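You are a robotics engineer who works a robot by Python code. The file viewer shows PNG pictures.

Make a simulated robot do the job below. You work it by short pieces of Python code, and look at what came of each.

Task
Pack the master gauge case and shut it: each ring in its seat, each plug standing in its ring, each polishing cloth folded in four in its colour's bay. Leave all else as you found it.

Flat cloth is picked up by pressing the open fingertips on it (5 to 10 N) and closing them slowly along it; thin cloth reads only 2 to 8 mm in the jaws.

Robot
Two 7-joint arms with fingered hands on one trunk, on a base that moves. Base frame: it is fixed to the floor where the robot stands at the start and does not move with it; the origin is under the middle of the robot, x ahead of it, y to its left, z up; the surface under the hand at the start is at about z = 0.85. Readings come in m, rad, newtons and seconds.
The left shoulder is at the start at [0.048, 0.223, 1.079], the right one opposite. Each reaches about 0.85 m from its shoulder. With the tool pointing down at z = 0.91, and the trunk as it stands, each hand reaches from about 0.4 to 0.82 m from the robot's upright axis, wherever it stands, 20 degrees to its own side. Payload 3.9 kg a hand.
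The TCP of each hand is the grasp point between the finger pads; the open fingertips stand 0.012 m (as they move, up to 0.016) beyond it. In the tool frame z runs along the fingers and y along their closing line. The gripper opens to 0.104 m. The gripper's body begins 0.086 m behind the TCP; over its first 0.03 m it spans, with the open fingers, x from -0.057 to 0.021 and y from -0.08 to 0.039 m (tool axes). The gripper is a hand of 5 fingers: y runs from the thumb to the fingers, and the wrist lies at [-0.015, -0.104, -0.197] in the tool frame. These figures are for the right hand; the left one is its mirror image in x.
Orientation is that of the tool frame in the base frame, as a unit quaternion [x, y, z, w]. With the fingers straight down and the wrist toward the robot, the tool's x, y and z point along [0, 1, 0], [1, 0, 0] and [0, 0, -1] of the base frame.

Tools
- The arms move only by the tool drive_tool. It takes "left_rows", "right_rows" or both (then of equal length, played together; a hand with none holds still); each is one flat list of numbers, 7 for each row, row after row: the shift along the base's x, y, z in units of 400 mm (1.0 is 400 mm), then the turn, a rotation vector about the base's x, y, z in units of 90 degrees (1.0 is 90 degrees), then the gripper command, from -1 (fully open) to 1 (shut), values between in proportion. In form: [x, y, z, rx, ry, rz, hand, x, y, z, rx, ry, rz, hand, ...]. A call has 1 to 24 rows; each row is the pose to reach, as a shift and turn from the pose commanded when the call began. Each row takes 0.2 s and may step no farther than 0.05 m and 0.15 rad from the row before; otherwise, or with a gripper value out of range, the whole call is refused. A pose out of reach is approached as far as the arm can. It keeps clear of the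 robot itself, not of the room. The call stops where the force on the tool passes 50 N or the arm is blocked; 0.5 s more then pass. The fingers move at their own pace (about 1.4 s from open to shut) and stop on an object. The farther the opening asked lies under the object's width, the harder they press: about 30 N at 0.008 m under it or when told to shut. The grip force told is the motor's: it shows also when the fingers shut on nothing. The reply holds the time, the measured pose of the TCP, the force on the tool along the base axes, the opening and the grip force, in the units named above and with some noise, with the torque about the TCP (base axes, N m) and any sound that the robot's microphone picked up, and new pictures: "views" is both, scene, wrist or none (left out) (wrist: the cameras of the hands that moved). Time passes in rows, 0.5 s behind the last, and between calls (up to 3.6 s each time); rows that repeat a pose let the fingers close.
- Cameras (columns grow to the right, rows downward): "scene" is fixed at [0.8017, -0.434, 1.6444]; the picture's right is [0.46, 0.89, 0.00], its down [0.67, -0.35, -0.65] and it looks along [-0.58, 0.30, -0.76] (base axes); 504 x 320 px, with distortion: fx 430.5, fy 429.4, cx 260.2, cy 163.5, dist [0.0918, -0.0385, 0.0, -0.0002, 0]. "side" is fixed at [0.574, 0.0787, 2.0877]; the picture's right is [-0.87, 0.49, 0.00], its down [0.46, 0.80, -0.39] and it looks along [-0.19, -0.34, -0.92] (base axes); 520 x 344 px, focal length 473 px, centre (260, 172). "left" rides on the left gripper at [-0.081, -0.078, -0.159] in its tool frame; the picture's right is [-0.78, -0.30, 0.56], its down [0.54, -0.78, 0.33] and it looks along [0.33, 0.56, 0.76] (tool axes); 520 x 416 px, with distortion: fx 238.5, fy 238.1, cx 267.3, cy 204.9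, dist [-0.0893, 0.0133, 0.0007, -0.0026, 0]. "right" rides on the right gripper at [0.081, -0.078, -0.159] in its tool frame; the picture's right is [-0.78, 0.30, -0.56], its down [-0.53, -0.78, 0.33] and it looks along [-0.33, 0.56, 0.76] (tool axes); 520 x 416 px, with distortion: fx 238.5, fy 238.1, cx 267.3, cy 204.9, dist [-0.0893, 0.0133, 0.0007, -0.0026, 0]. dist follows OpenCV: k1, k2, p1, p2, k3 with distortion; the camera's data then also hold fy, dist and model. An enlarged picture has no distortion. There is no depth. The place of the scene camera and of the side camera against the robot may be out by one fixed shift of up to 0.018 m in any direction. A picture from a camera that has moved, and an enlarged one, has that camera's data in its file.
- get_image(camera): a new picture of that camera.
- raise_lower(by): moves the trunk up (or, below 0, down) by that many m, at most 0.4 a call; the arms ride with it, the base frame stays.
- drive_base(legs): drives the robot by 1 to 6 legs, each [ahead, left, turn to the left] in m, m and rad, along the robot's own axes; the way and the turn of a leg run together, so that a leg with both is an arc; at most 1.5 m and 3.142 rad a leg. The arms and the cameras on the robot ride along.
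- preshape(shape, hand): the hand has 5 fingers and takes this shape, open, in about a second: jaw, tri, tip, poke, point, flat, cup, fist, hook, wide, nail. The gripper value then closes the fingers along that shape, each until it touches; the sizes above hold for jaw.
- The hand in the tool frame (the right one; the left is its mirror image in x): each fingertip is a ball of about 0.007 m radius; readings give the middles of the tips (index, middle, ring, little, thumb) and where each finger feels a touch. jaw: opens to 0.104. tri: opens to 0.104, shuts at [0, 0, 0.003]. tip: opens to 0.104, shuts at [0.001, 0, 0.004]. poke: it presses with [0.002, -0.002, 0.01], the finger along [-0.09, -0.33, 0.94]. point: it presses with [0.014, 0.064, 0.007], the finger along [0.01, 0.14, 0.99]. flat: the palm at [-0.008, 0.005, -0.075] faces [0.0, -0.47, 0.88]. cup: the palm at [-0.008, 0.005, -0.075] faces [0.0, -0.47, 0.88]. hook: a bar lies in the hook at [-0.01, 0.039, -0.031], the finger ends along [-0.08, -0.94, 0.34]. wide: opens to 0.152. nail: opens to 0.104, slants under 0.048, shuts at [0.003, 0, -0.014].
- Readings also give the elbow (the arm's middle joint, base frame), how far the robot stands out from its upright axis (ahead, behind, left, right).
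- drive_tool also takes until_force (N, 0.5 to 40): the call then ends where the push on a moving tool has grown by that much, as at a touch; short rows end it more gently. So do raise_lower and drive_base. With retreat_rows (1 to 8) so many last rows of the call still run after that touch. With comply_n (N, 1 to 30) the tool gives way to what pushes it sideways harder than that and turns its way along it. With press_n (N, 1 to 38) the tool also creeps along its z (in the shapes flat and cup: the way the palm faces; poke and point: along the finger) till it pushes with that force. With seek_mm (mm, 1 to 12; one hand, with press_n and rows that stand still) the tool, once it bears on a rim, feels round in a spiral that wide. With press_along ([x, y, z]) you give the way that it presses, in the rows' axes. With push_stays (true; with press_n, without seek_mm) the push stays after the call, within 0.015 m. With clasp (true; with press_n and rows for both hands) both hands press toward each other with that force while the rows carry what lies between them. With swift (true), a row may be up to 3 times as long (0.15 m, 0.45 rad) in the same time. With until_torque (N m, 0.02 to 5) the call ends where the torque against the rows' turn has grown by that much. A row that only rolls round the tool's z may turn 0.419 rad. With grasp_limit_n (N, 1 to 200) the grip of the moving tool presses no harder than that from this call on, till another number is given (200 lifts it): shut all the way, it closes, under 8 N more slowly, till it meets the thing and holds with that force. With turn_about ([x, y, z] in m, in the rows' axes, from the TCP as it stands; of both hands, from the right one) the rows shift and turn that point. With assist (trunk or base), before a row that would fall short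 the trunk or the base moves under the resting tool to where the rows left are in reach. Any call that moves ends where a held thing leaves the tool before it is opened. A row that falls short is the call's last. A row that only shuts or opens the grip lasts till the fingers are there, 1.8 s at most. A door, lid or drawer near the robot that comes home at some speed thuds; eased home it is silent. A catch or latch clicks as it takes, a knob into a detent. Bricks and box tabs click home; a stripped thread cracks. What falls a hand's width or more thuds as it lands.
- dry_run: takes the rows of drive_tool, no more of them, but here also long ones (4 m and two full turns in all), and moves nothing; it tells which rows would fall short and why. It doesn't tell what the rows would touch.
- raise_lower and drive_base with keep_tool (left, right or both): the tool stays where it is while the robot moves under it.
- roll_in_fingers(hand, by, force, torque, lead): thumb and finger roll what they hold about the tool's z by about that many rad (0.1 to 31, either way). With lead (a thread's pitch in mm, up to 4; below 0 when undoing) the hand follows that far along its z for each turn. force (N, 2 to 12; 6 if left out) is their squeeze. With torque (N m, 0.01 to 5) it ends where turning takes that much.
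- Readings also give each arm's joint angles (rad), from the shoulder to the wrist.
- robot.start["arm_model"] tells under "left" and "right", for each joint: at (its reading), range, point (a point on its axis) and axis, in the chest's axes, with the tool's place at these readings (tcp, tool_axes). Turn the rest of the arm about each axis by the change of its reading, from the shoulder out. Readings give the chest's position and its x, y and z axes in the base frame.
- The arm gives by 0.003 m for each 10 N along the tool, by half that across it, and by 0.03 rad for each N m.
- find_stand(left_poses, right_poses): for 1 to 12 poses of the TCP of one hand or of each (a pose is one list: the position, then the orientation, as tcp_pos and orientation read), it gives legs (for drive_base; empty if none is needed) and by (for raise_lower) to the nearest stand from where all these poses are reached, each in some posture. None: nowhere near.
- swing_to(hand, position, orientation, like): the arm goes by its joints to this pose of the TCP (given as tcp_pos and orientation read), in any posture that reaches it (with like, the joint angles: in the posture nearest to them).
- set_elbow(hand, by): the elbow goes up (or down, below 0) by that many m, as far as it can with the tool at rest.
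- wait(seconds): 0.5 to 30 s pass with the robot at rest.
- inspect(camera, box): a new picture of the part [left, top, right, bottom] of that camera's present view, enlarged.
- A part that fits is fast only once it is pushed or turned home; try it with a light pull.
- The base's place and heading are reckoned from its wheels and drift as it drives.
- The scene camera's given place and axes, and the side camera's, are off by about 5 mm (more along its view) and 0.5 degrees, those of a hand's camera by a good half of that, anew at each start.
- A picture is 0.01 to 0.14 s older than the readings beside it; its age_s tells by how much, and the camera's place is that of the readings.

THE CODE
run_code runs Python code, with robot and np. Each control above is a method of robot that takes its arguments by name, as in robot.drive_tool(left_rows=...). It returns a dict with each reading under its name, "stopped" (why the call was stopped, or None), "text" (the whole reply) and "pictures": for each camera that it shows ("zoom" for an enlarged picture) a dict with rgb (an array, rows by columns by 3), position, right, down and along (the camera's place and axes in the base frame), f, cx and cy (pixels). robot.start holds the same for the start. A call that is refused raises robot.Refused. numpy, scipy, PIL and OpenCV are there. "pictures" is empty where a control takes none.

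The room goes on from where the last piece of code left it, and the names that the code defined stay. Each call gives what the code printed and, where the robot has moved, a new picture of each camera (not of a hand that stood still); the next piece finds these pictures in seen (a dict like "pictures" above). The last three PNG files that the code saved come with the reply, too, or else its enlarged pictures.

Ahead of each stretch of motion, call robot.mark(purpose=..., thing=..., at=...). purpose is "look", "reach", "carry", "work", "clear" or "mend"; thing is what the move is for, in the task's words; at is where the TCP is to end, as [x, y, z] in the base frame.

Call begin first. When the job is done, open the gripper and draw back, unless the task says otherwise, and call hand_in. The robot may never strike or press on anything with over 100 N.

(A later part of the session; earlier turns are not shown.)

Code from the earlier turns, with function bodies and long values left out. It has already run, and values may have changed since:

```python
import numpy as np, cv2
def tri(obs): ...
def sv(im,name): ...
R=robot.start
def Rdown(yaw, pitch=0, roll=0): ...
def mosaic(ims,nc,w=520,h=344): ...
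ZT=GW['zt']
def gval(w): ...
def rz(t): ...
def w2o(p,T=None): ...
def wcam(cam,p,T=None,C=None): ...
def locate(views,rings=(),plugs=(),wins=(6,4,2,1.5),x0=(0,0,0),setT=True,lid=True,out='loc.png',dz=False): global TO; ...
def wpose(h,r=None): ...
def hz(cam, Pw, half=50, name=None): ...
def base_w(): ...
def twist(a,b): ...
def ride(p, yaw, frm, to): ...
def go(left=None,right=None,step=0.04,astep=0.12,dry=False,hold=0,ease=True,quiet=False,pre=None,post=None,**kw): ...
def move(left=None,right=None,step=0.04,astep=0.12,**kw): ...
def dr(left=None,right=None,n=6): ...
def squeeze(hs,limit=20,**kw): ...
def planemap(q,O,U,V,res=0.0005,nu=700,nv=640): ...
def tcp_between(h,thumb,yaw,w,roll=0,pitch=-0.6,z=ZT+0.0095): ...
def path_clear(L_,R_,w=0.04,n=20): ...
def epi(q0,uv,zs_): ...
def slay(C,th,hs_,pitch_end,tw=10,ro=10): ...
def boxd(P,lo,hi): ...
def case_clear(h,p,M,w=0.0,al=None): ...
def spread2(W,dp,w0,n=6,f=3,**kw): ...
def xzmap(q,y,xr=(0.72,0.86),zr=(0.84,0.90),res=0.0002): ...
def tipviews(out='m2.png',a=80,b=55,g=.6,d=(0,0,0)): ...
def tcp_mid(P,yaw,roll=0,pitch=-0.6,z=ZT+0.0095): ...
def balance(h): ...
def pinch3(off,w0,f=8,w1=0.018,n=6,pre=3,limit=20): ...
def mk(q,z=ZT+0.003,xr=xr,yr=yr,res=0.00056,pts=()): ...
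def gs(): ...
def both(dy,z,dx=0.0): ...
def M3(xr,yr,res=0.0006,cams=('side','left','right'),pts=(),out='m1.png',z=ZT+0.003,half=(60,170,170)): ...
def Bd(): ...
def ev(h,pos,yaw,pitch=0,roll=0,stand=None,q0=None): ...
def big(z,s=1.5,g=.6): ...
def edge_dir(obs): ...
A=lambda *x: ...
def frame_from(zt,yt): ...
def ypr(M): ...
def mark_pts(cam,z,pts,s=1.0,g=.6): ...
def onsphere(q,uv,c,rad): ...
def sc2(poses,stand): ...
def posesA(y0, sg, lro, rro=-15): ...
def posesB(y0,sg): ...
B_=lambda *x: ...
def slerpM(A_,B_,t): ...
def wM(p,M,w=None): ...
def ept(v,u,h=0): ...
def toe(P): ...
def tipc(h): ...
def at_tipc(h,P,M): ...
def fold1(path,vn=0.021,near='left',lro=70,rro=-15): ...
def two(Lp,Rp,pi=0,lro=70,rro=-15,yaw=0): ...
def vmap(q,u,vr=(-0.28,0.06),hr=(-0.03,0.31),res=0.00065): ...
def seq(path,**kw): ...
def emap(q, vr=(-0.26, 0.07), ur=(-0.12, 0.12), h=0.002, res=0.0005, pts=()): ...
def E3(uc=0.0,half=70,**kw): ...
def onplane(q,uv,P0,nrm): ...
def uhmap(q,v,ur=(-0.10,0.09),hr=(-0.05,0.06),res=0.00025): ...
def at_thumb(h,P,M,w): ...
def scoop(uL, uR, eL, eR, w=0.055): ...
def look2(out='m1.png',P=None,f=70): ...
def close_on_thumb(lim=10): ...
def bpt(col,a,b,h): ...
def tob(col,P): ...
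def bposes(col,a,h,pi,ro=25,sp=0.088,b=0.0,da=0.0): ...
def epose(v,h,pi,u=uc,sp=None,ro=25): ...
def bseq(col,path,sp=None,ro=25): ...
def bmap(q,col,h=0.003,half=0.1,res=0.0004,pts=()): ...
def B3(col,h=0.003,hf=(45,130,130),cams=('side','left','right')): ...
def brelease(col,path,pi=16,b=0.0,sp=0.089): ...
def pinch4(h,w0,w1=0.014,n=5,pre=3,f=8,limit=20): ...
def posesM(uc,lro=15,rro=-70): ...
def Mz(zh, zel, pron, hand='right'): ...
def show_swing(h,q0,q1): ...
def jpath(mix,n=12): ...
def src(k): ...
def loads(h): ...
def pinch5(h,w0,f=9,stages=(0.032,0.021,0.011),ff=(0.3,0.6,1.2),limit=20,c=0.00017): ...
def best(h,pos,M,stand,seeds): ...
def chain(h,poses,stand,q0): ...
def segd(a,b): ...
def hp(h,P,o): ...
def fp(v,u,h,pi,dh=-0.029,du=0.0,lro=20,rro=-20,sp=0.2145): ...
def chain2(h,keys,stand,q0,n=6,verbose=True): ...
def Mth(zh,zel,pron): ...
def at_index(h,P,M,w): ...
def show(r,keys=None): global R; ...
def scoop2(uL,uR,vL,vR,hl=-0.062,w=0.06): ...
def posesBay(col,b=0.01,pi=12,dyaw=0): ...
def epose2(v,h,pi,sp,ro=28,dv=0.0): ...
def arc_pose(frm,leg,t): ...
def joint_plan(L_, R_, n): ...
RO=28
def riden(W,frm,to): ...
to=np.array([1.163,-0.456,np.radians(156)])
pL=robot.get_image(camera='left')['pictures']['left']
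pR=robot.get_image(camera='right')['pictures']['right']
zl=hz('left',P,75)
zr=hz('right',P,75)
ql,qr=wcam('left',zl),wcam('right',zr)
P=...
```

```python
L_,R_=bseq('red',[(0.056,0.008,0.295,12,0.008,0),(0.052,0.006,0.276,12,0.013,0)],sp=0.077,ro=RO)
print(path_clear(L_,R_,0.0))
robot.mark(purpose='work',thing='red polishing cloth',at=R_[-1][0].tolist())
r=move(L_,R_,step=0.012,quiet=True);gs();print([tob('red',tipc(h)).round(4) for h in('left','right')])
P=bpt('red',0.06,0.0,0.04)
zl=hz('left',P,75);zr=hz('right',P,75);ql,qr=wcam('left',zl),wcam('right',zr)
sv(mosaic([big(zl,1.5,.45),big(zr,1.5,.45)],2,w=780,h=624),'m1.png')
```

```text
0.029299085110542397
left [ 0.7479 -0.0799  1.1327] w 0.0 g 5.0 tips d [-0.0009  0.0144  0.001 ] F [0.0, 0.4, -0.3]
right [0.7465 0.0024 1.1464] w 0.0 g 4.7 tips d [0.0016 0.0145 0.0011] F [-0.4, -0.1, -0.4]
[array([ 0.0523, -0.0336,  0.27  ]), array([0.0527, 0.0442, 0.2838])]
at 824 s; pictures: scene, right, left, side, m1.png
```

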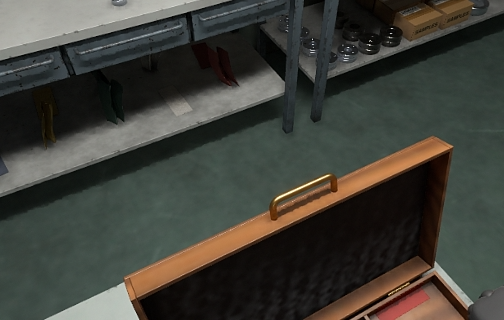

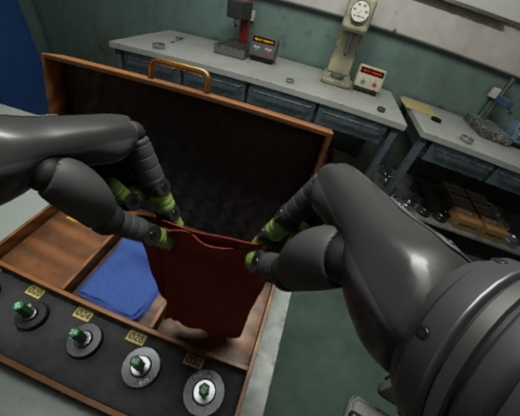

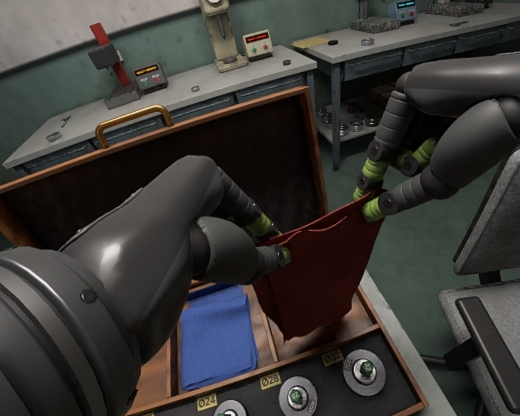

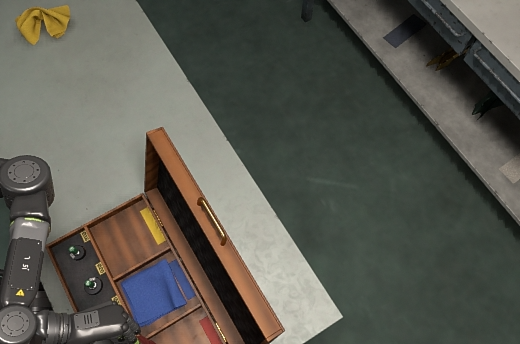

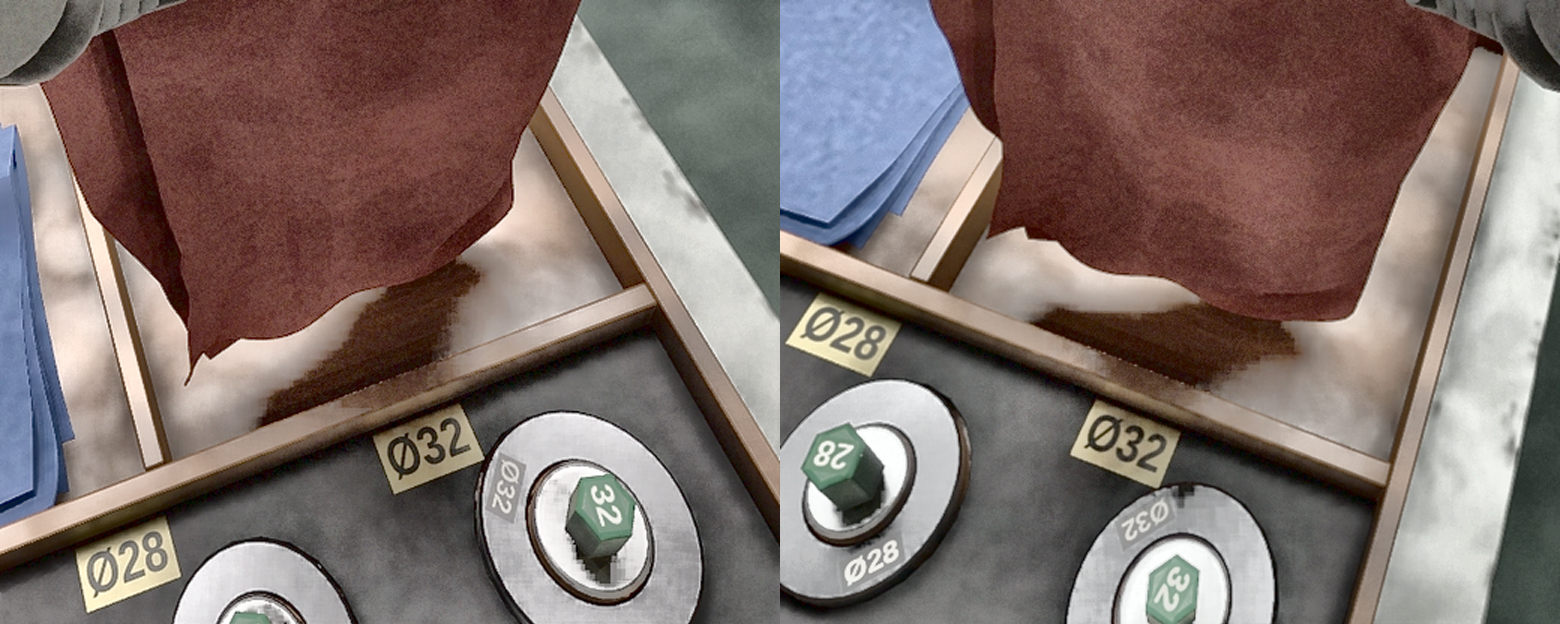

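```python
for nm,a,b in(('left tip',(186,384),(209,236)),('left near-layer',(211,358),(250,238)),('right',(513,205),(574,316)),('mid',(430,272),(460,314))):
    P,e=tri([(ql,B_(*a)),(qr,B_(*b))]);print(nm,tob('red',P).round(4),e)
```

```text
left tip [ 0.067  -0.0646  0.048 ] [0.0002, 0.0002]
left near-layer [ 0.0602 -0.0553  0.0371] [0.0002, 0.0002]
right [0.0484 0.0546 0.0357] [0.0004, 0.0004]
mid [0.0603 0.0192 0.0406] [0.0002, 0.0002]
at 824 s; pictures: none, as the robot has not moved
```

```python
L_,R_=bseq('red',[(0.055,0.009,0.259,12,0.013,0),(0.067,0.009,0.249,12,0.013,0),(0.067,0.009,0.240,12,0.013,0),(0.04,0.009,0.224,12,0.013,0),(0.008,0.009,0.192,12,0.013,0),(-0.06,0.009,0.124,12,0.013,0)],sp=0.077,ro=RO)
robot.mark(purpose='work',thing='red polishing cloth',at=R_[-1][0].tolist())
r=move(L_,R_,step=0.013,quiet=True);gs();print([tob('red',tipc(h)).round(4) for h in('left','right')],R['left_joint angles'],R['right_joint angles'])
Q=B3('red',cams=('left','right'),hf=(45,150,150))
```

```text
left [ 0.6366 -0.0788  0.9782] w 0.0 g 5.4 tips d [-0.0009  0.0144  0.001 ] F [-0.2, 0.8, 0.5]
right [0.6307 0.0026 0.9917] w 0.0 g 4.5 tips d [0.0016 0.0145 0.0011] F [0.1, 0.2, -0.1]
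[array([-0.0589, -0.0296,  0.1155]), array([-0.0629,  0.0474,  0.129 ])] [1.257, -0.079, -1.553, 1.038, 0.312, -1.129, 2.004] [1.129, 0.41, -0.721, 0.623, 1.649, -1.04, -0.546]
at 830 s; pictures: scene, right, left, side, m1.png, m2.png
```

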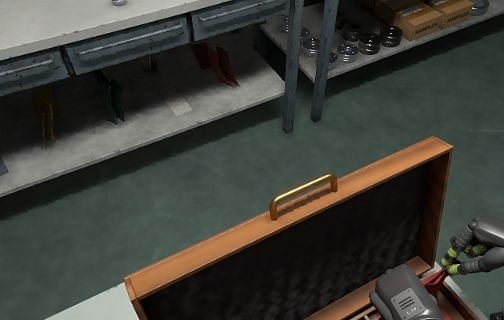

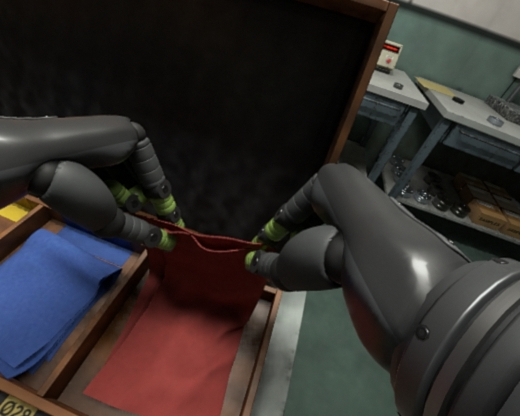

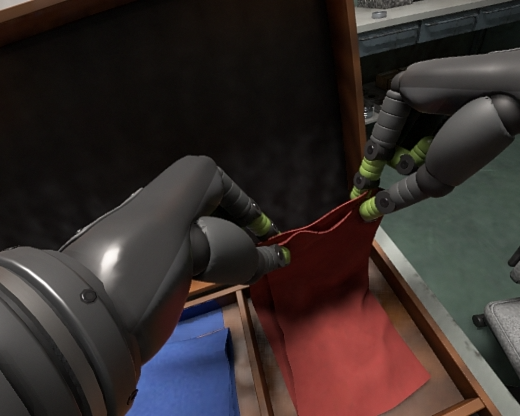

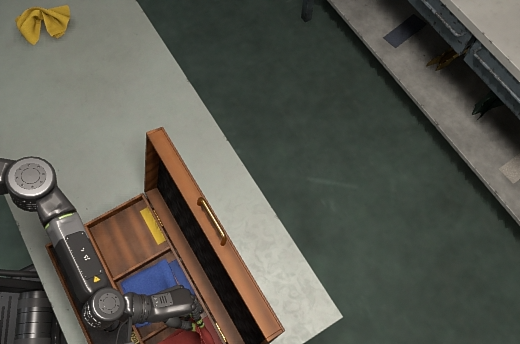

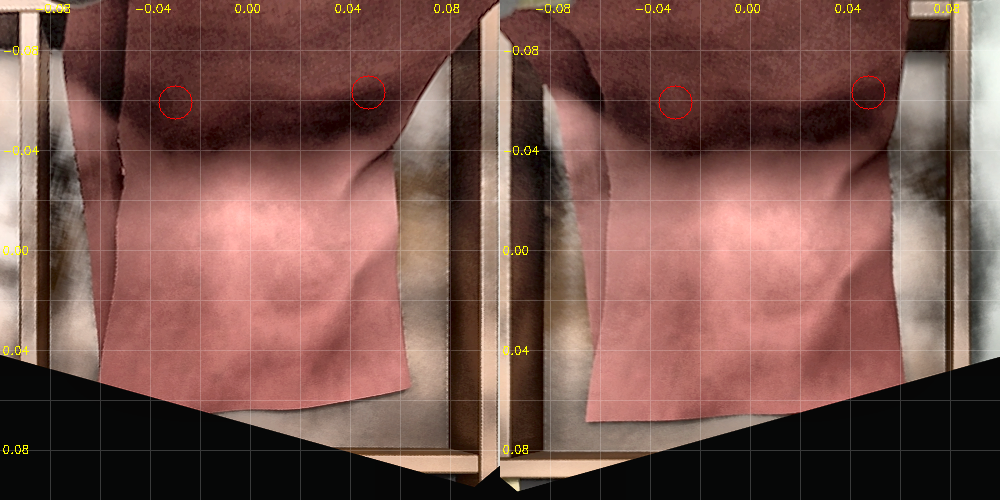

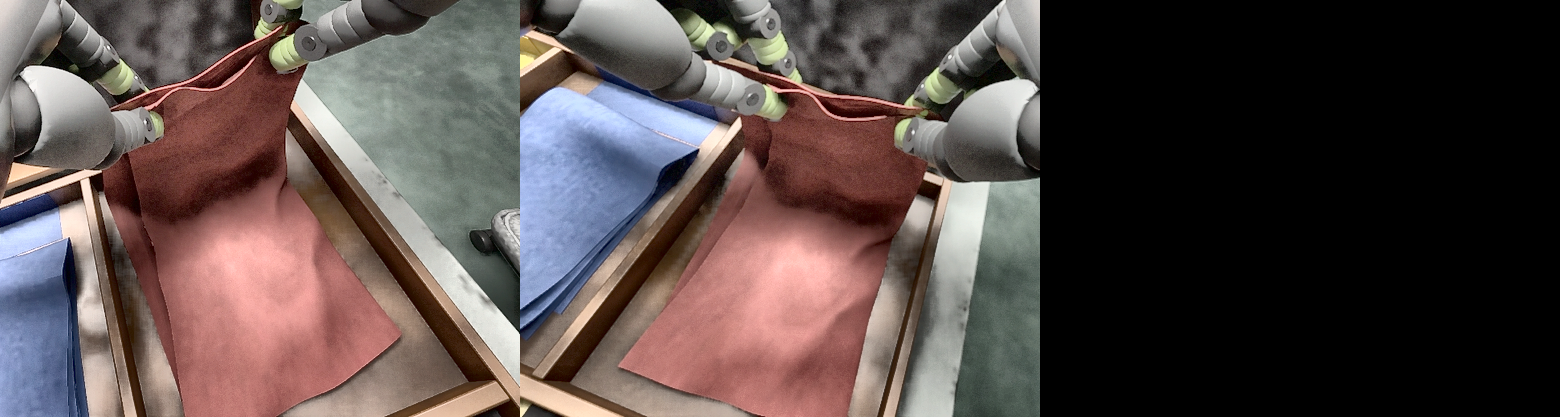

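```python
L_,R_=bseq('red',[(-0.04,0.008,0.107,12,0.009,-0.002),(-0.004,0.006,0.079,11,0.005,-0.005),(0.025,0.004,0.05,10,0.002,-0.007),(0.035,0.003,0.034,10,0,-0.008)],sp=0.077,ro=RO)
robot.mark(purpose='work',thing='red polishing cloth',at=R_[-1][0].tolist())
r=move(L_,R_,step=0.012,quiet=True);gs();print([tob('red',tipc(h)).round(4) for h in('left','right')],[case_clear(h,*wpose(h),0.014) for h in('left','right')],R['left_joint angles'],R['right_joint angles'])
Q=B3('red',cams=('left','right'),hf=(45,150,150))
```

```text
left [ 0.7346 -0.082   0.8973] w 0.0 g 5.3 tips d [-0.0009  0.0144  0.001 ] F [-0.4, -0.1, 0.4]
right [7.263e-01 2.000e-04 8.960e-01] w 0.0 g 5.3 tips d [0.0016 0.0145 0.0011] F [-0.3, -0.9, -0.1]
[array([ 0.0391, -0.0353,  0.0346]), array([0.0328, 0.0425, 0.0334])] [(np.float64(0.014), np.float64(0.015), np.float64(0.098)), (np.float64(0.016), np.float64(0.026), np.float64(0.092))] [1.056, -0.124, -1.604, 1.157, 0.122, -1.257, 2.164] [0.782, 0.623, -0.693, 0.998, 1.707, -0.935, -0.532]
at 834 s; pictures: scene, right, left, side, m1.png, m2.png
```

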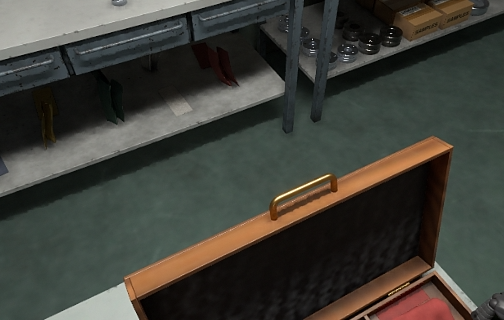

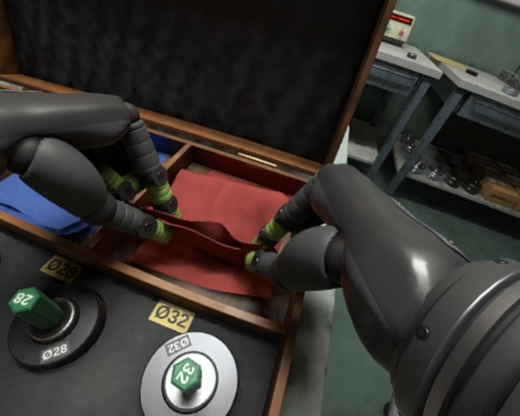

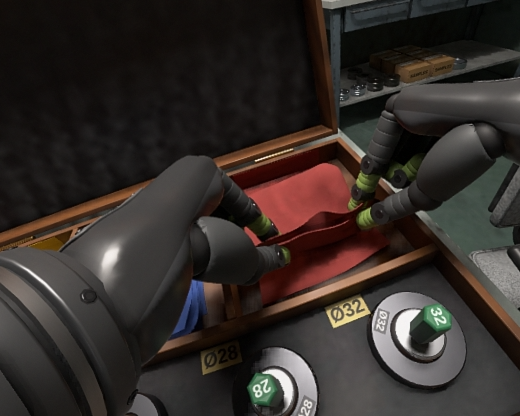

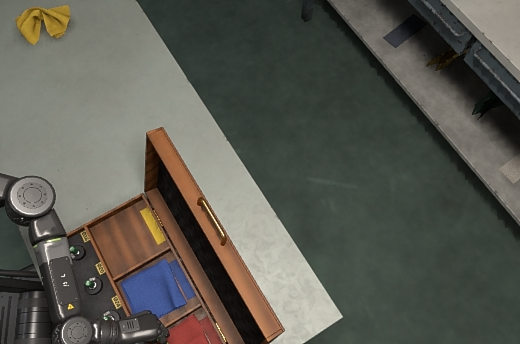

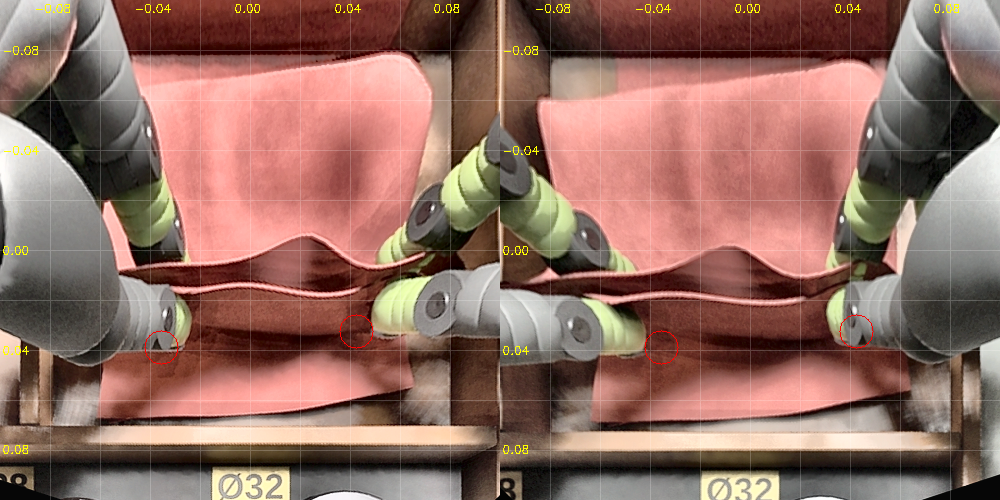

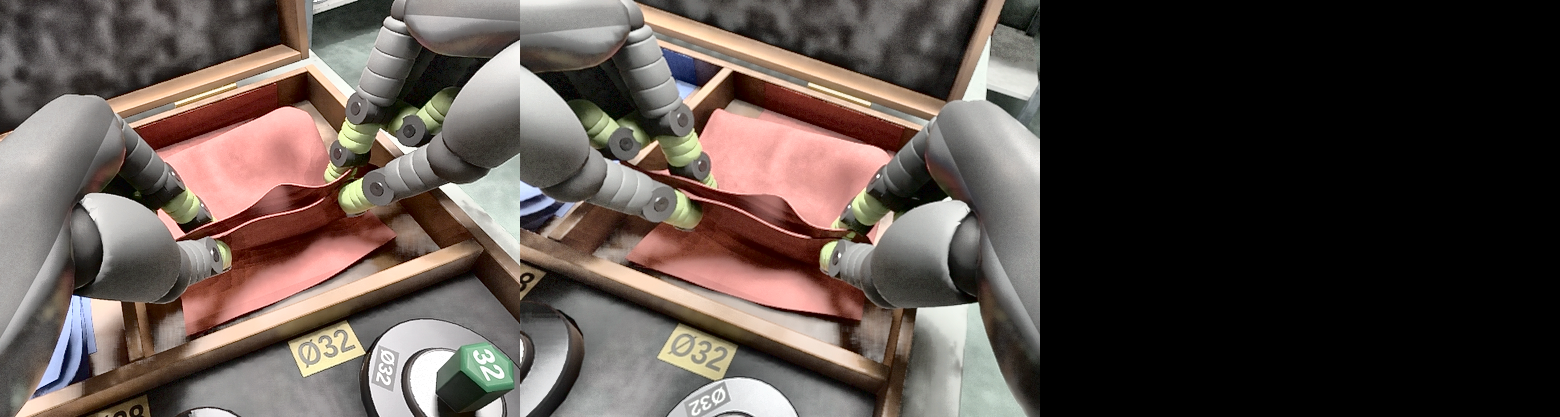

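```python
def brelease2(col,path,b=0.0,sp=0.081,ro=28,da=0.0):
    L_=[];R_=[]
    for a,h,w,pi_,ex in path:
        o=bposes(col,a,h,pi_,ro=ro,sp=sp+ex,b=b,da=da);L_.append(wM(*o['left'],w));R_.append(wM(*o['right'],w))
        print(a,h,np.array([case_clear(k,*o[k],w) for k in o]).min(0))
    return L_,R_
L_,R_=brelease2('red',[(0.038,0.033,0.002,10,0),(0.042,0.035,0.012,9,0),(0.054,0.045,0.016,7,0),(0.070,0.072,0.022,6,0.01),(0.085,0.15,0.04,8,0.07)],b=0.003,sp=0.079,da=-0.006)
print(dr(L_,R_,n=16))
```

```text
0.038 0.033 [0.013 0.012 0.097]
0.042 0.035 [0.01  0.01  0.098]
0.054 0.045 [0.012 0.009 0.11 ]
0.07 0.072 [0.037 0.018 0.13 ]
0.085 0.15 [0.113 0.082 0.16 ]
every row is in reach
at 838 s; pictures: scene, side
```

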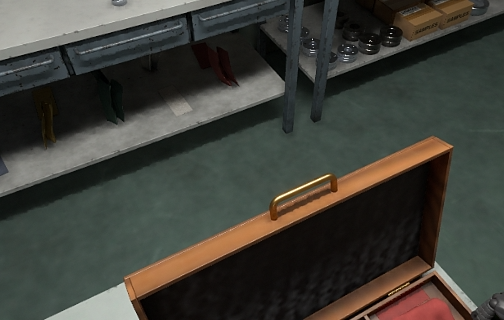

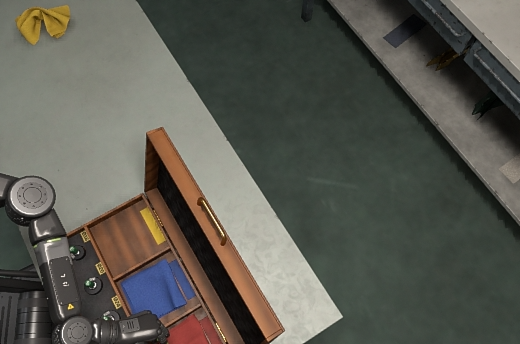

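```python
robot.mark(purpose='clear',thing='red polishing cloth',at=R_[-1][0].tolist())
r=go(L_[:3],R_[:3],step=0.005,quiet=True,ease=False,pre={'left':gval(0.004),'right':gval(0.004)})
r=go(L_[3:],R_[3:],step=0.02,quiet=True);gs()
Q=B3('red',hf=(45,110,110))
```

```text
left [ 0.785  -0.1168  1.0122] w 0.0401 g 0.1 tips d [0.     0.055  0.0006] F [-1.0, 0.1, 0.8]
right [0.774  0.0352 1.012 ] w 0.0399 g 0.2 tips d [0.0001 0.0535 0.0012] F [0.6, 0.1, -0.7]
at 843 s; pictures: scene, right, left, side, m1.png, m2.png
```

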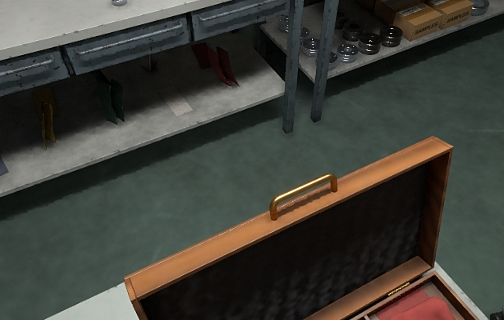

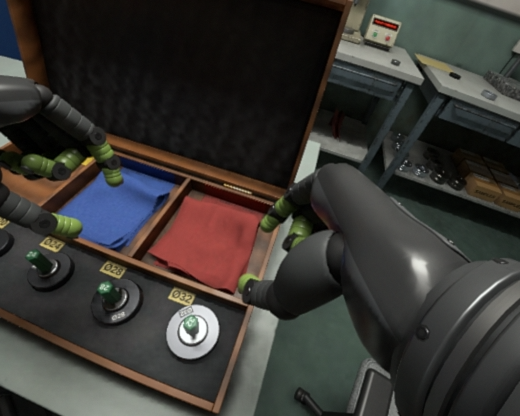

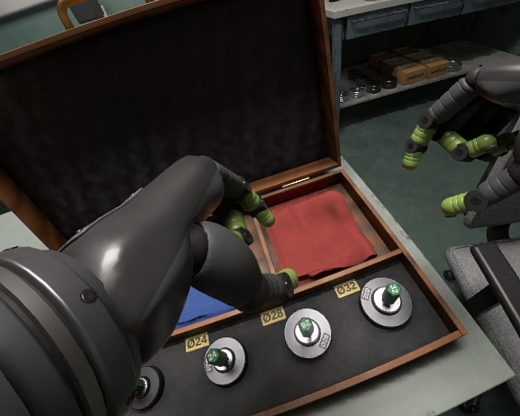

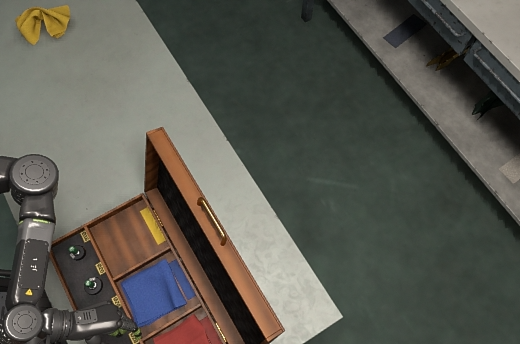

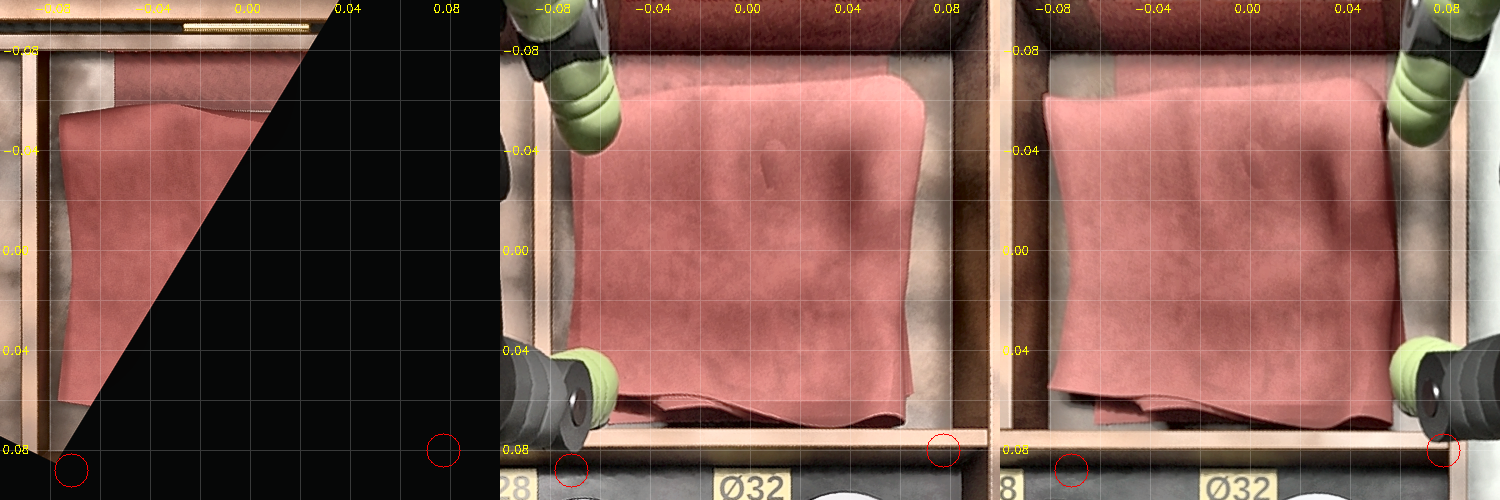

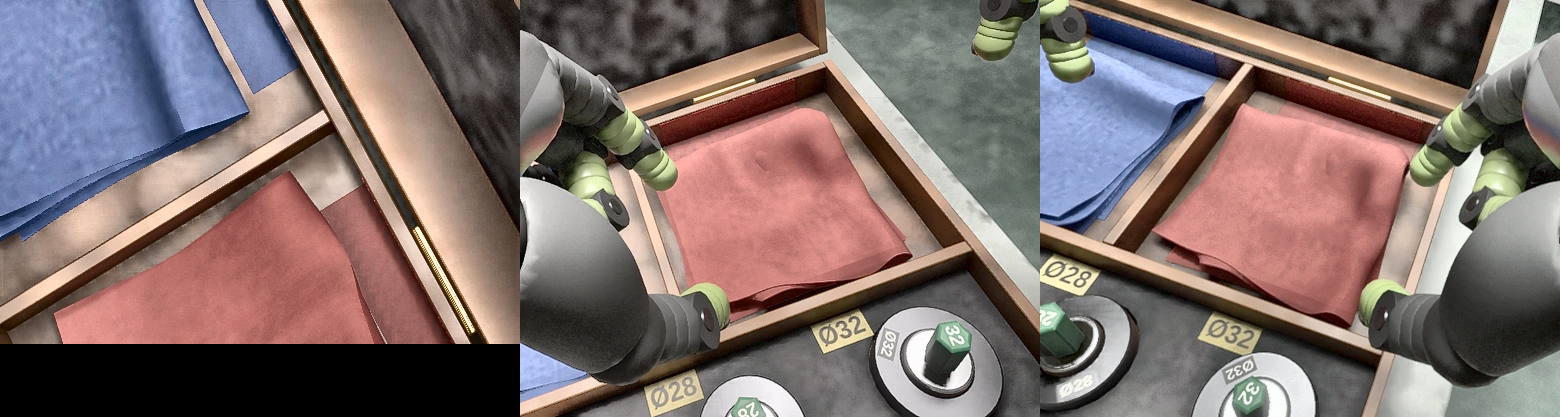

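```python
zs=hz('side',[0.655,-1.17,ZT+0.02],42);qs=wcam('side',zs)
sv(big(zs,2.4,.7),'m1.png');sv(mk(qs,ZT+0.005,(0.52,0.80),(-1.30,-1.04),0.0003),'m2.png');print(qs['position'])
```

```text
[0.56868091 0.07250777 2.09074013]
at 843 s; pictures: m1.png, m2.png
```

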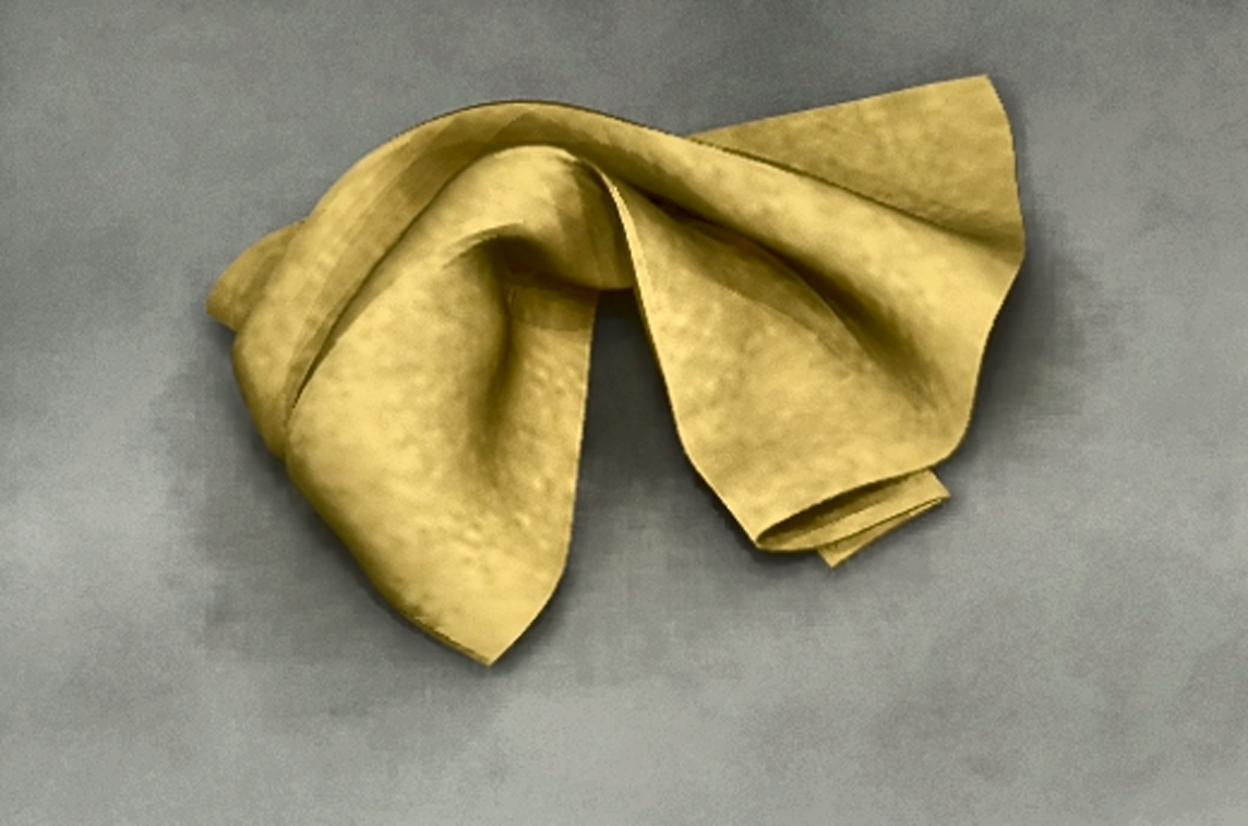

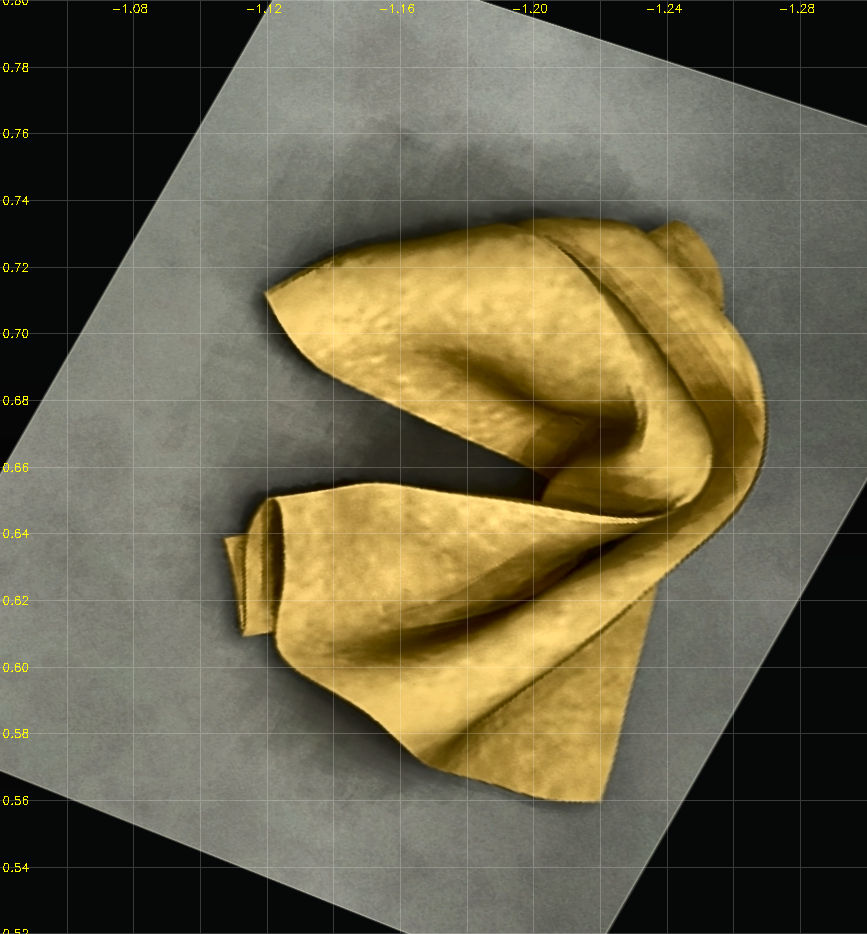

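```python
for stand in((1.21,-1.03,185),(1.21,-1.03,195),(1.23,-1.05,190),(1.19,-1.00,195)):
    print(stand,'leg dist',round(np.hypot(stand[0]-0.93,stand[1]+1.33),3))
    for yw in(167,200,225): ev('left',[0.598,-1.205,0.863],yw,0,0,stand=stand)
    ev('right',[0.70,-1.12,0.863],180,0,0,stand=stand)
frm=base_w();to=np.array([1.22,-1.04,np.radians(190)]);leg=twist(frm,to);print(leg)
PP={k:wpose(k) for k in('left','right')}
for t in np.linspace(0,1,7):
    b_=arc_pose(frm,leg,t);c_=[]
    for k in PP:
        p_,_=ride(PP[k][0],0,b_,frm);c_.append((p_[:2].round(3).tolist(),np.array(case_clear(k,p_,rz(b_[2]-frm[2])@PP[k][1],0.04)).tolist()))
    print(b_.round(3),c_)
```

```text
(1.21, -1.03, 185) leg dist 0.41
left [ 0.598 -1.205  0.863] 167 0 0 | [ 1.07  0.4  -1.32  1.08  0.86 -0.8   0.48] err 0.0001 ext 0.562 self 0.142 lim 0.8 [ 0.96 -1.39  1.12]
left [ 0.598 -1.205  0.863] 200 0 0 | [ 1.06  0.29 -1.31  1.08  0.49 -1.13  1.2 ] err 0.0 ext 0.562 self 0.131 lim 0.69 [ 0.95 -1.35  1.11]
left [ 0.598 -1.205  0.863] 225 0 0 | [ 1.08  0.14 -1.3   0.89  0.42 -1.36  1.55] err 0.0001 ext 0.586 self 0.116 lim 0.54 [ 0.93 -1.31  1.12]
right [ 0.7   -1.12   0.863] 180 0 0 | [ 0.97  0.1  -1.39  1.33  0.34 -1.36  1.36] err 0.0 ext 0.52 self 0.104 lim 0.5 [ 0.91 -0.82  1.08]
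(1.21, -1.03, 195) leg dist 0.41
left [ 0.598 -1.205  0.863] 167 0 0 | [ 1.1   0.1  -1.28  0.78  0.93 -0.77  0.23] err 0.0001 ext 0.598 self 0.114 lim 0.5 [ 0.98 -1.34  1.12]
left [ 0.598 -1.205  0.863] 200 0 0 | [ 1.1   0.01 -1.34  0.79  0.52 -1.01  1.06] err 0.0001 ext 0.597 self 0.105 lim 0.41 [ 0.97 -1.31  1.12]
left [ 0.598 -1.205  0.863] 225 0 0 | [ 1.14 -0.19 -1.35  0.5   0.45 -1.18  1.42] err 0.0002 ext 0.621 self 0.087 lim 0.21 [ 0.96 -1.25  1.14]
right [ 0.7   -1.12   0.863] 180 0 0 | [ 0.94  0.3  -1.34  1.5   0.33 -1.44  1.45] err 0.0 ext 0.489 self 0.123 lim 0.56 [ 0.87 -0.81  1.08]
(1.23, -1.05, 190) leg dist 0.41
left [ 0.598 -1.205  0.863] 167 0 0 | [ 1.1   0.14 -1.27  0.77  0.91 -0.76  0.29] err 0.0001 ext 0.599 self 0.118 lim 0.54 [ 0.97 -1.35  1.12]
left [ 0.598 -1.205  0.863] 200 0 0 | [ 1.11  0.04 -1.33  0.75  0.52 -1.02  1.09] err 0.0001 ext 0.601 self 0.108 lim 0.44 [ 0.97 -1.32  1.12]
left [ 0.598 -1.205  0.863] 225 0 0 | [ 1.16 -0.19 -1.34  0.4   0.47 -1.15  1.43] err 0.0003 ext 0.626 self 0.088 lim 0.21 [ 0.96 -1.24  1.14]
right [ 0.7   -1.12   0.863] 180 0 0 | [ 0.97  0.24 -1.35  1.4   0.36 -1.35  1.37] err 0.0 ext 0.508 self 0.119 lim 0.65 [ 0.91 -0.82  1.09]
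(1.19, -1.0, 195) leg dist 0.42
left [ 0.598 -1.205  0.863] 167 0 0 | [ 1.08  0.23 -1.3   0.94  0.93 -0.78  0.28] err 0.0001 ext 0.58 self 0.126 lim 0.63 [ 0.97 -1.35  1.12]
left [ 0.598 -1.205  0.863] 200 0 0 | [ 1.08  0.15 -1.34  0.97  0.51 -1.06  1.09] err 0.0001 ext 0.576 self 0.117 lim 0.55 [ 0.97 -1.32  1.11]
left [ 0.598 -1.205  0.863] 225 0 0 | [ 1.1  -0.01 -1.33  0.78  0.42 -1.28  1.46] err 0.0001 ext 0.598 self 0.102 lim 0.39 [ 0.95 -1.27  1.12]
right [ 0.7   -1.12   0.863] 180 0 0 | [ 0.93  0.22 -1.36  1.47  0.31 -1.49  1.49] err 0.0 ext 0.494 self 0.114 lim 0.52 [ 0.86 -0.81  1.08]
[-0.12980342272762815, 0.5826322675747728, 0.6029516615654247]
[ 1.166 -0.455  2.713] [([0.785, -0.117], [0.117, 0.083, 0.165]), ([0.774, 0.035], [0.114, 0.088, 0.158])]
[ 1.15  -0.553  2.814] [([0.737, -0.255], [0.115, 0.099, 0.116]), ([0.711, -0.105], [0.116, 0.109, 0.094])]
[ 1.144 -0.652  2.914] [([0.704, -0.397], [0.126, 0.119, 0.081]), ([0.663, -0.25], [0.121, 0.145, 0.043])]
[ 1.148 -0.751  3.015] [([0.685, -0.542], [0.129, 0.169, 0.099]), ([0.629, -0.4], [0.118, 0.177, 0.002])]
[ 1.163 -0.85   3.115] [([0.68, -0.688], [0.231, 0.28, 0.227]), ([0.61, -0.552], [0.133, 0.215, -0.005])]
[ 1.187 -0.946  3.216] [([0.69, -0.834], [0.362, 0.407, 0.361]), ([0.607, -0.706], [0.233, 0.273, 0.095])]
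[ 1.22  -1.04   3.316] [([0.715, -0.978], [0.499, 0.529, 0.483]), ([0.62, -0.859], [0.314, 0.356, 0.207])]
at 843 s; pictures: none, as the robot has not moved
```

```python
to=np.array([1.215,-1.035,np.radians(186)]);via=np.array([1.215,-0.72,np.radians(171)])
AR={'left':([0.755,-1.215,1.02],178,12,0),'right':([0.77,-1.00,1.04],205,14,15)}
PP={};W={}
for k,(p,yw,pi,ro) in AR.items():
    p_,y_=ride(p,yw,frm,to);PP[k]=(p_,Rdown(y_,pi,ro));W[k]=[wM(*PP[k],0.04)];print(k,p_.round(3),y_)
for f_,t_ in((frm,via),(via,to)):
  leg=twist(f_,t_)
  for t in np.linspace(0,1,4):
    b_=arc_pose(f_,leg,t);c_=[]
    for k in PP:
        p_,_=ride(PP[k][0],0,b_,frm);c_.append((p_[:2].round(3).tolist(),np.array(case_clear(k,p_,rz(b_[2]-frm[2])@PP[k][1],0.04)).tolist()))
    print(b_.round(3),c_)
print(path_clear(W['left'],W['right']),dr(W['left'],W['right'],n=10))
```

```text
left [ 0.678 -0.376  1.02 ] 147.4534145419008
right [ 0.8   -0.198  1.04 ] 174.4534145419008
[ 1.166 -0.455  2.713] [([0.678, -0.376], [0.133, 0.144, 0.064]), ([0.8, -0.198], [0.144, 0.108, 0.189])]
[ 1.174 -0.544  2.804] [([0.681, -0.51], [0.129, 0.17, 0.068]), ([0.787, -0.322], [0.14, 0.108, 0.173])]
[ 1.191 -0.633  2.894] [([0.697, -0.643], [0.205, 0.258, 0.167]), ([0.785, -0.447], [0.139, 0.11, 0.168])]
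[ 1.215 -0.72   2.985] [([0.724, -0.775], [0.319, 0.363, 0.297]), ([0.794, -0.571], [0.17, 0.175, 0.191])]
[ 1.215 -0.72   2.985] [([0.724, -0.775], [0.319, 0.363, 0.297]), ([0.794, -0.571], [0.17, 0.175, 0.191])]
[ 1.206 -0.825  3.072] [([0.722, -0.922], [0.457, 0.475, 0.439]), ([0.774, -0.713], [0.264, 0.284, 0.245])]
[ 1.206 -0.93   3.159] [([0.732, -1.069], [0.573, 0.596, 0.579]), ([0.766, -0.856], [0.373, 0.381, 0.356])]
[ 1.215 -1.035  3.246] [([0.755, -1.215], [0.695, 0.722, 0.706]), ([0.77, -1.0], [0.472, 0.488, 0.477])]
0.0831814002048622 every row is in reach
at 843 s; pictures: scene, side
```

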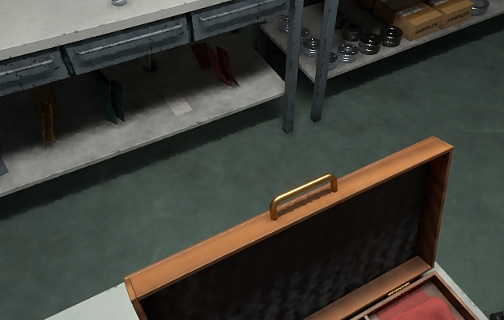

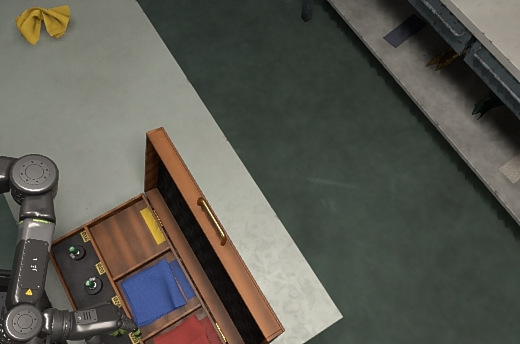

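```python
robot.mark(purpose='reach',thing='yellow polishing cloth',at=w2o([0.598,-1.205,0.863]).tolist())
r=move(W['left'],W['right'],step=0.035,quiet=True)
r=show(robot.drive_base(legs=[twist(frm,via),twist(via,to)]));print(Bd());gs()
pL=robot.get_image(camera='left')['pictures']['left'];pR=robot.get_image(camera='right')['pictures']['right']
x=locate([('left',pL),('right',pR)],wins=(12,8,4,2,1.5));print(R['left_joint angles'],R['right_joint angles'])
```

```text
(np.float64(1.21146828175489), np.float64(-1.0345160117720704), np.float64(-173.94002187880946))
left [ 0.7551 -1.2181  1.0202] w 0.0402 g 0.0 tips d [0.     0.055  0.0006] F [0.0, -0.3, 0.6]
right [ 0.7681 -1.0024  1.0402] w 0.0399 g 0.0 tips d [0.     0.0547 0.0017] F [0.7, -1.2, 0.5]
fit n=118 med=0.24 inl=1.00 [ 0.001  -0.0005  0.0035]
TO [-0.0742 -0.051   0.0487] robot in world [ 1.2125 -1.035 ] -3.0323
[1.367, 0.84, -1.593, 2.154, 0.525, -1.234, 1.367] [0.733, 0.782, -0.836, 2.217, 0.675, -1.136, 0.873]
at 850 s; pictures: scene, right, left, side, loc.png
```

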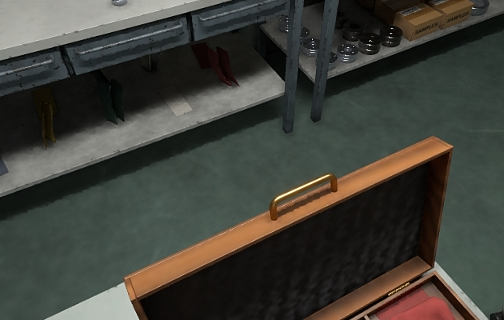

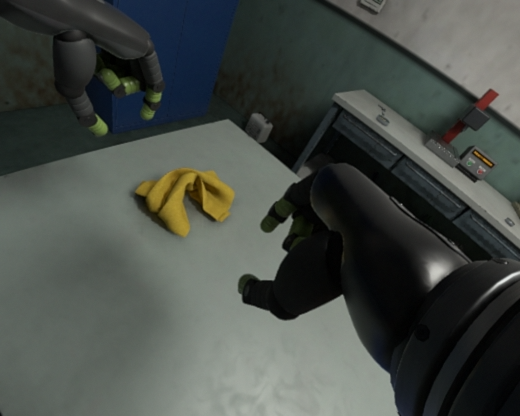

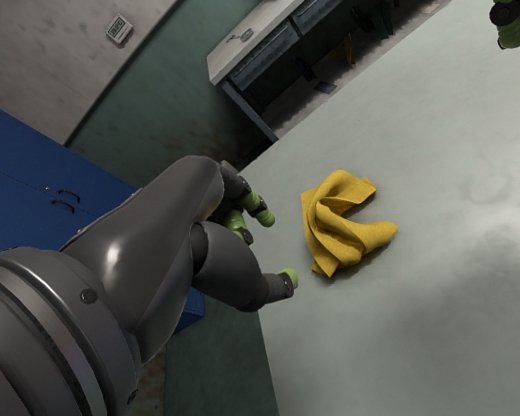

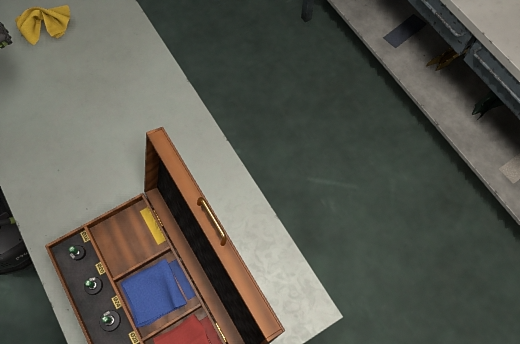

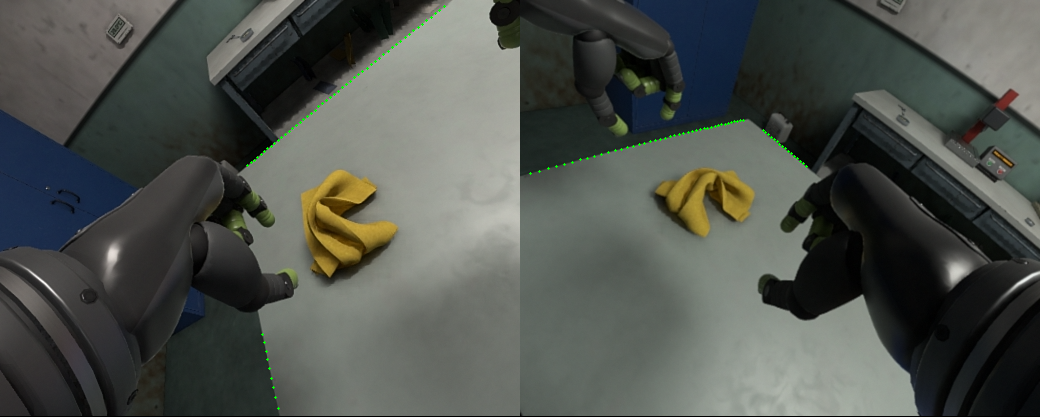

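```python
P=[0.655,-1.185,ZT+0.02]
zl=hz('left',P,78);zr=hz('right',P,62);ql,qr=wcam('left',zl),wcam('right',zr)
sv(big(zl,2.4,.7),'m1.png');sv(big(zr,2.4,.7),'m2.png')
sv(np.hstack([mk(q,ZT+0.005,(0.52,0.78),(-1.29,-1.07),0.00045) for q in(qs,ql,qr)]),'m3.png')
```

```text
at 850 s; pictures: m1.png, m2.png, m3.png
```

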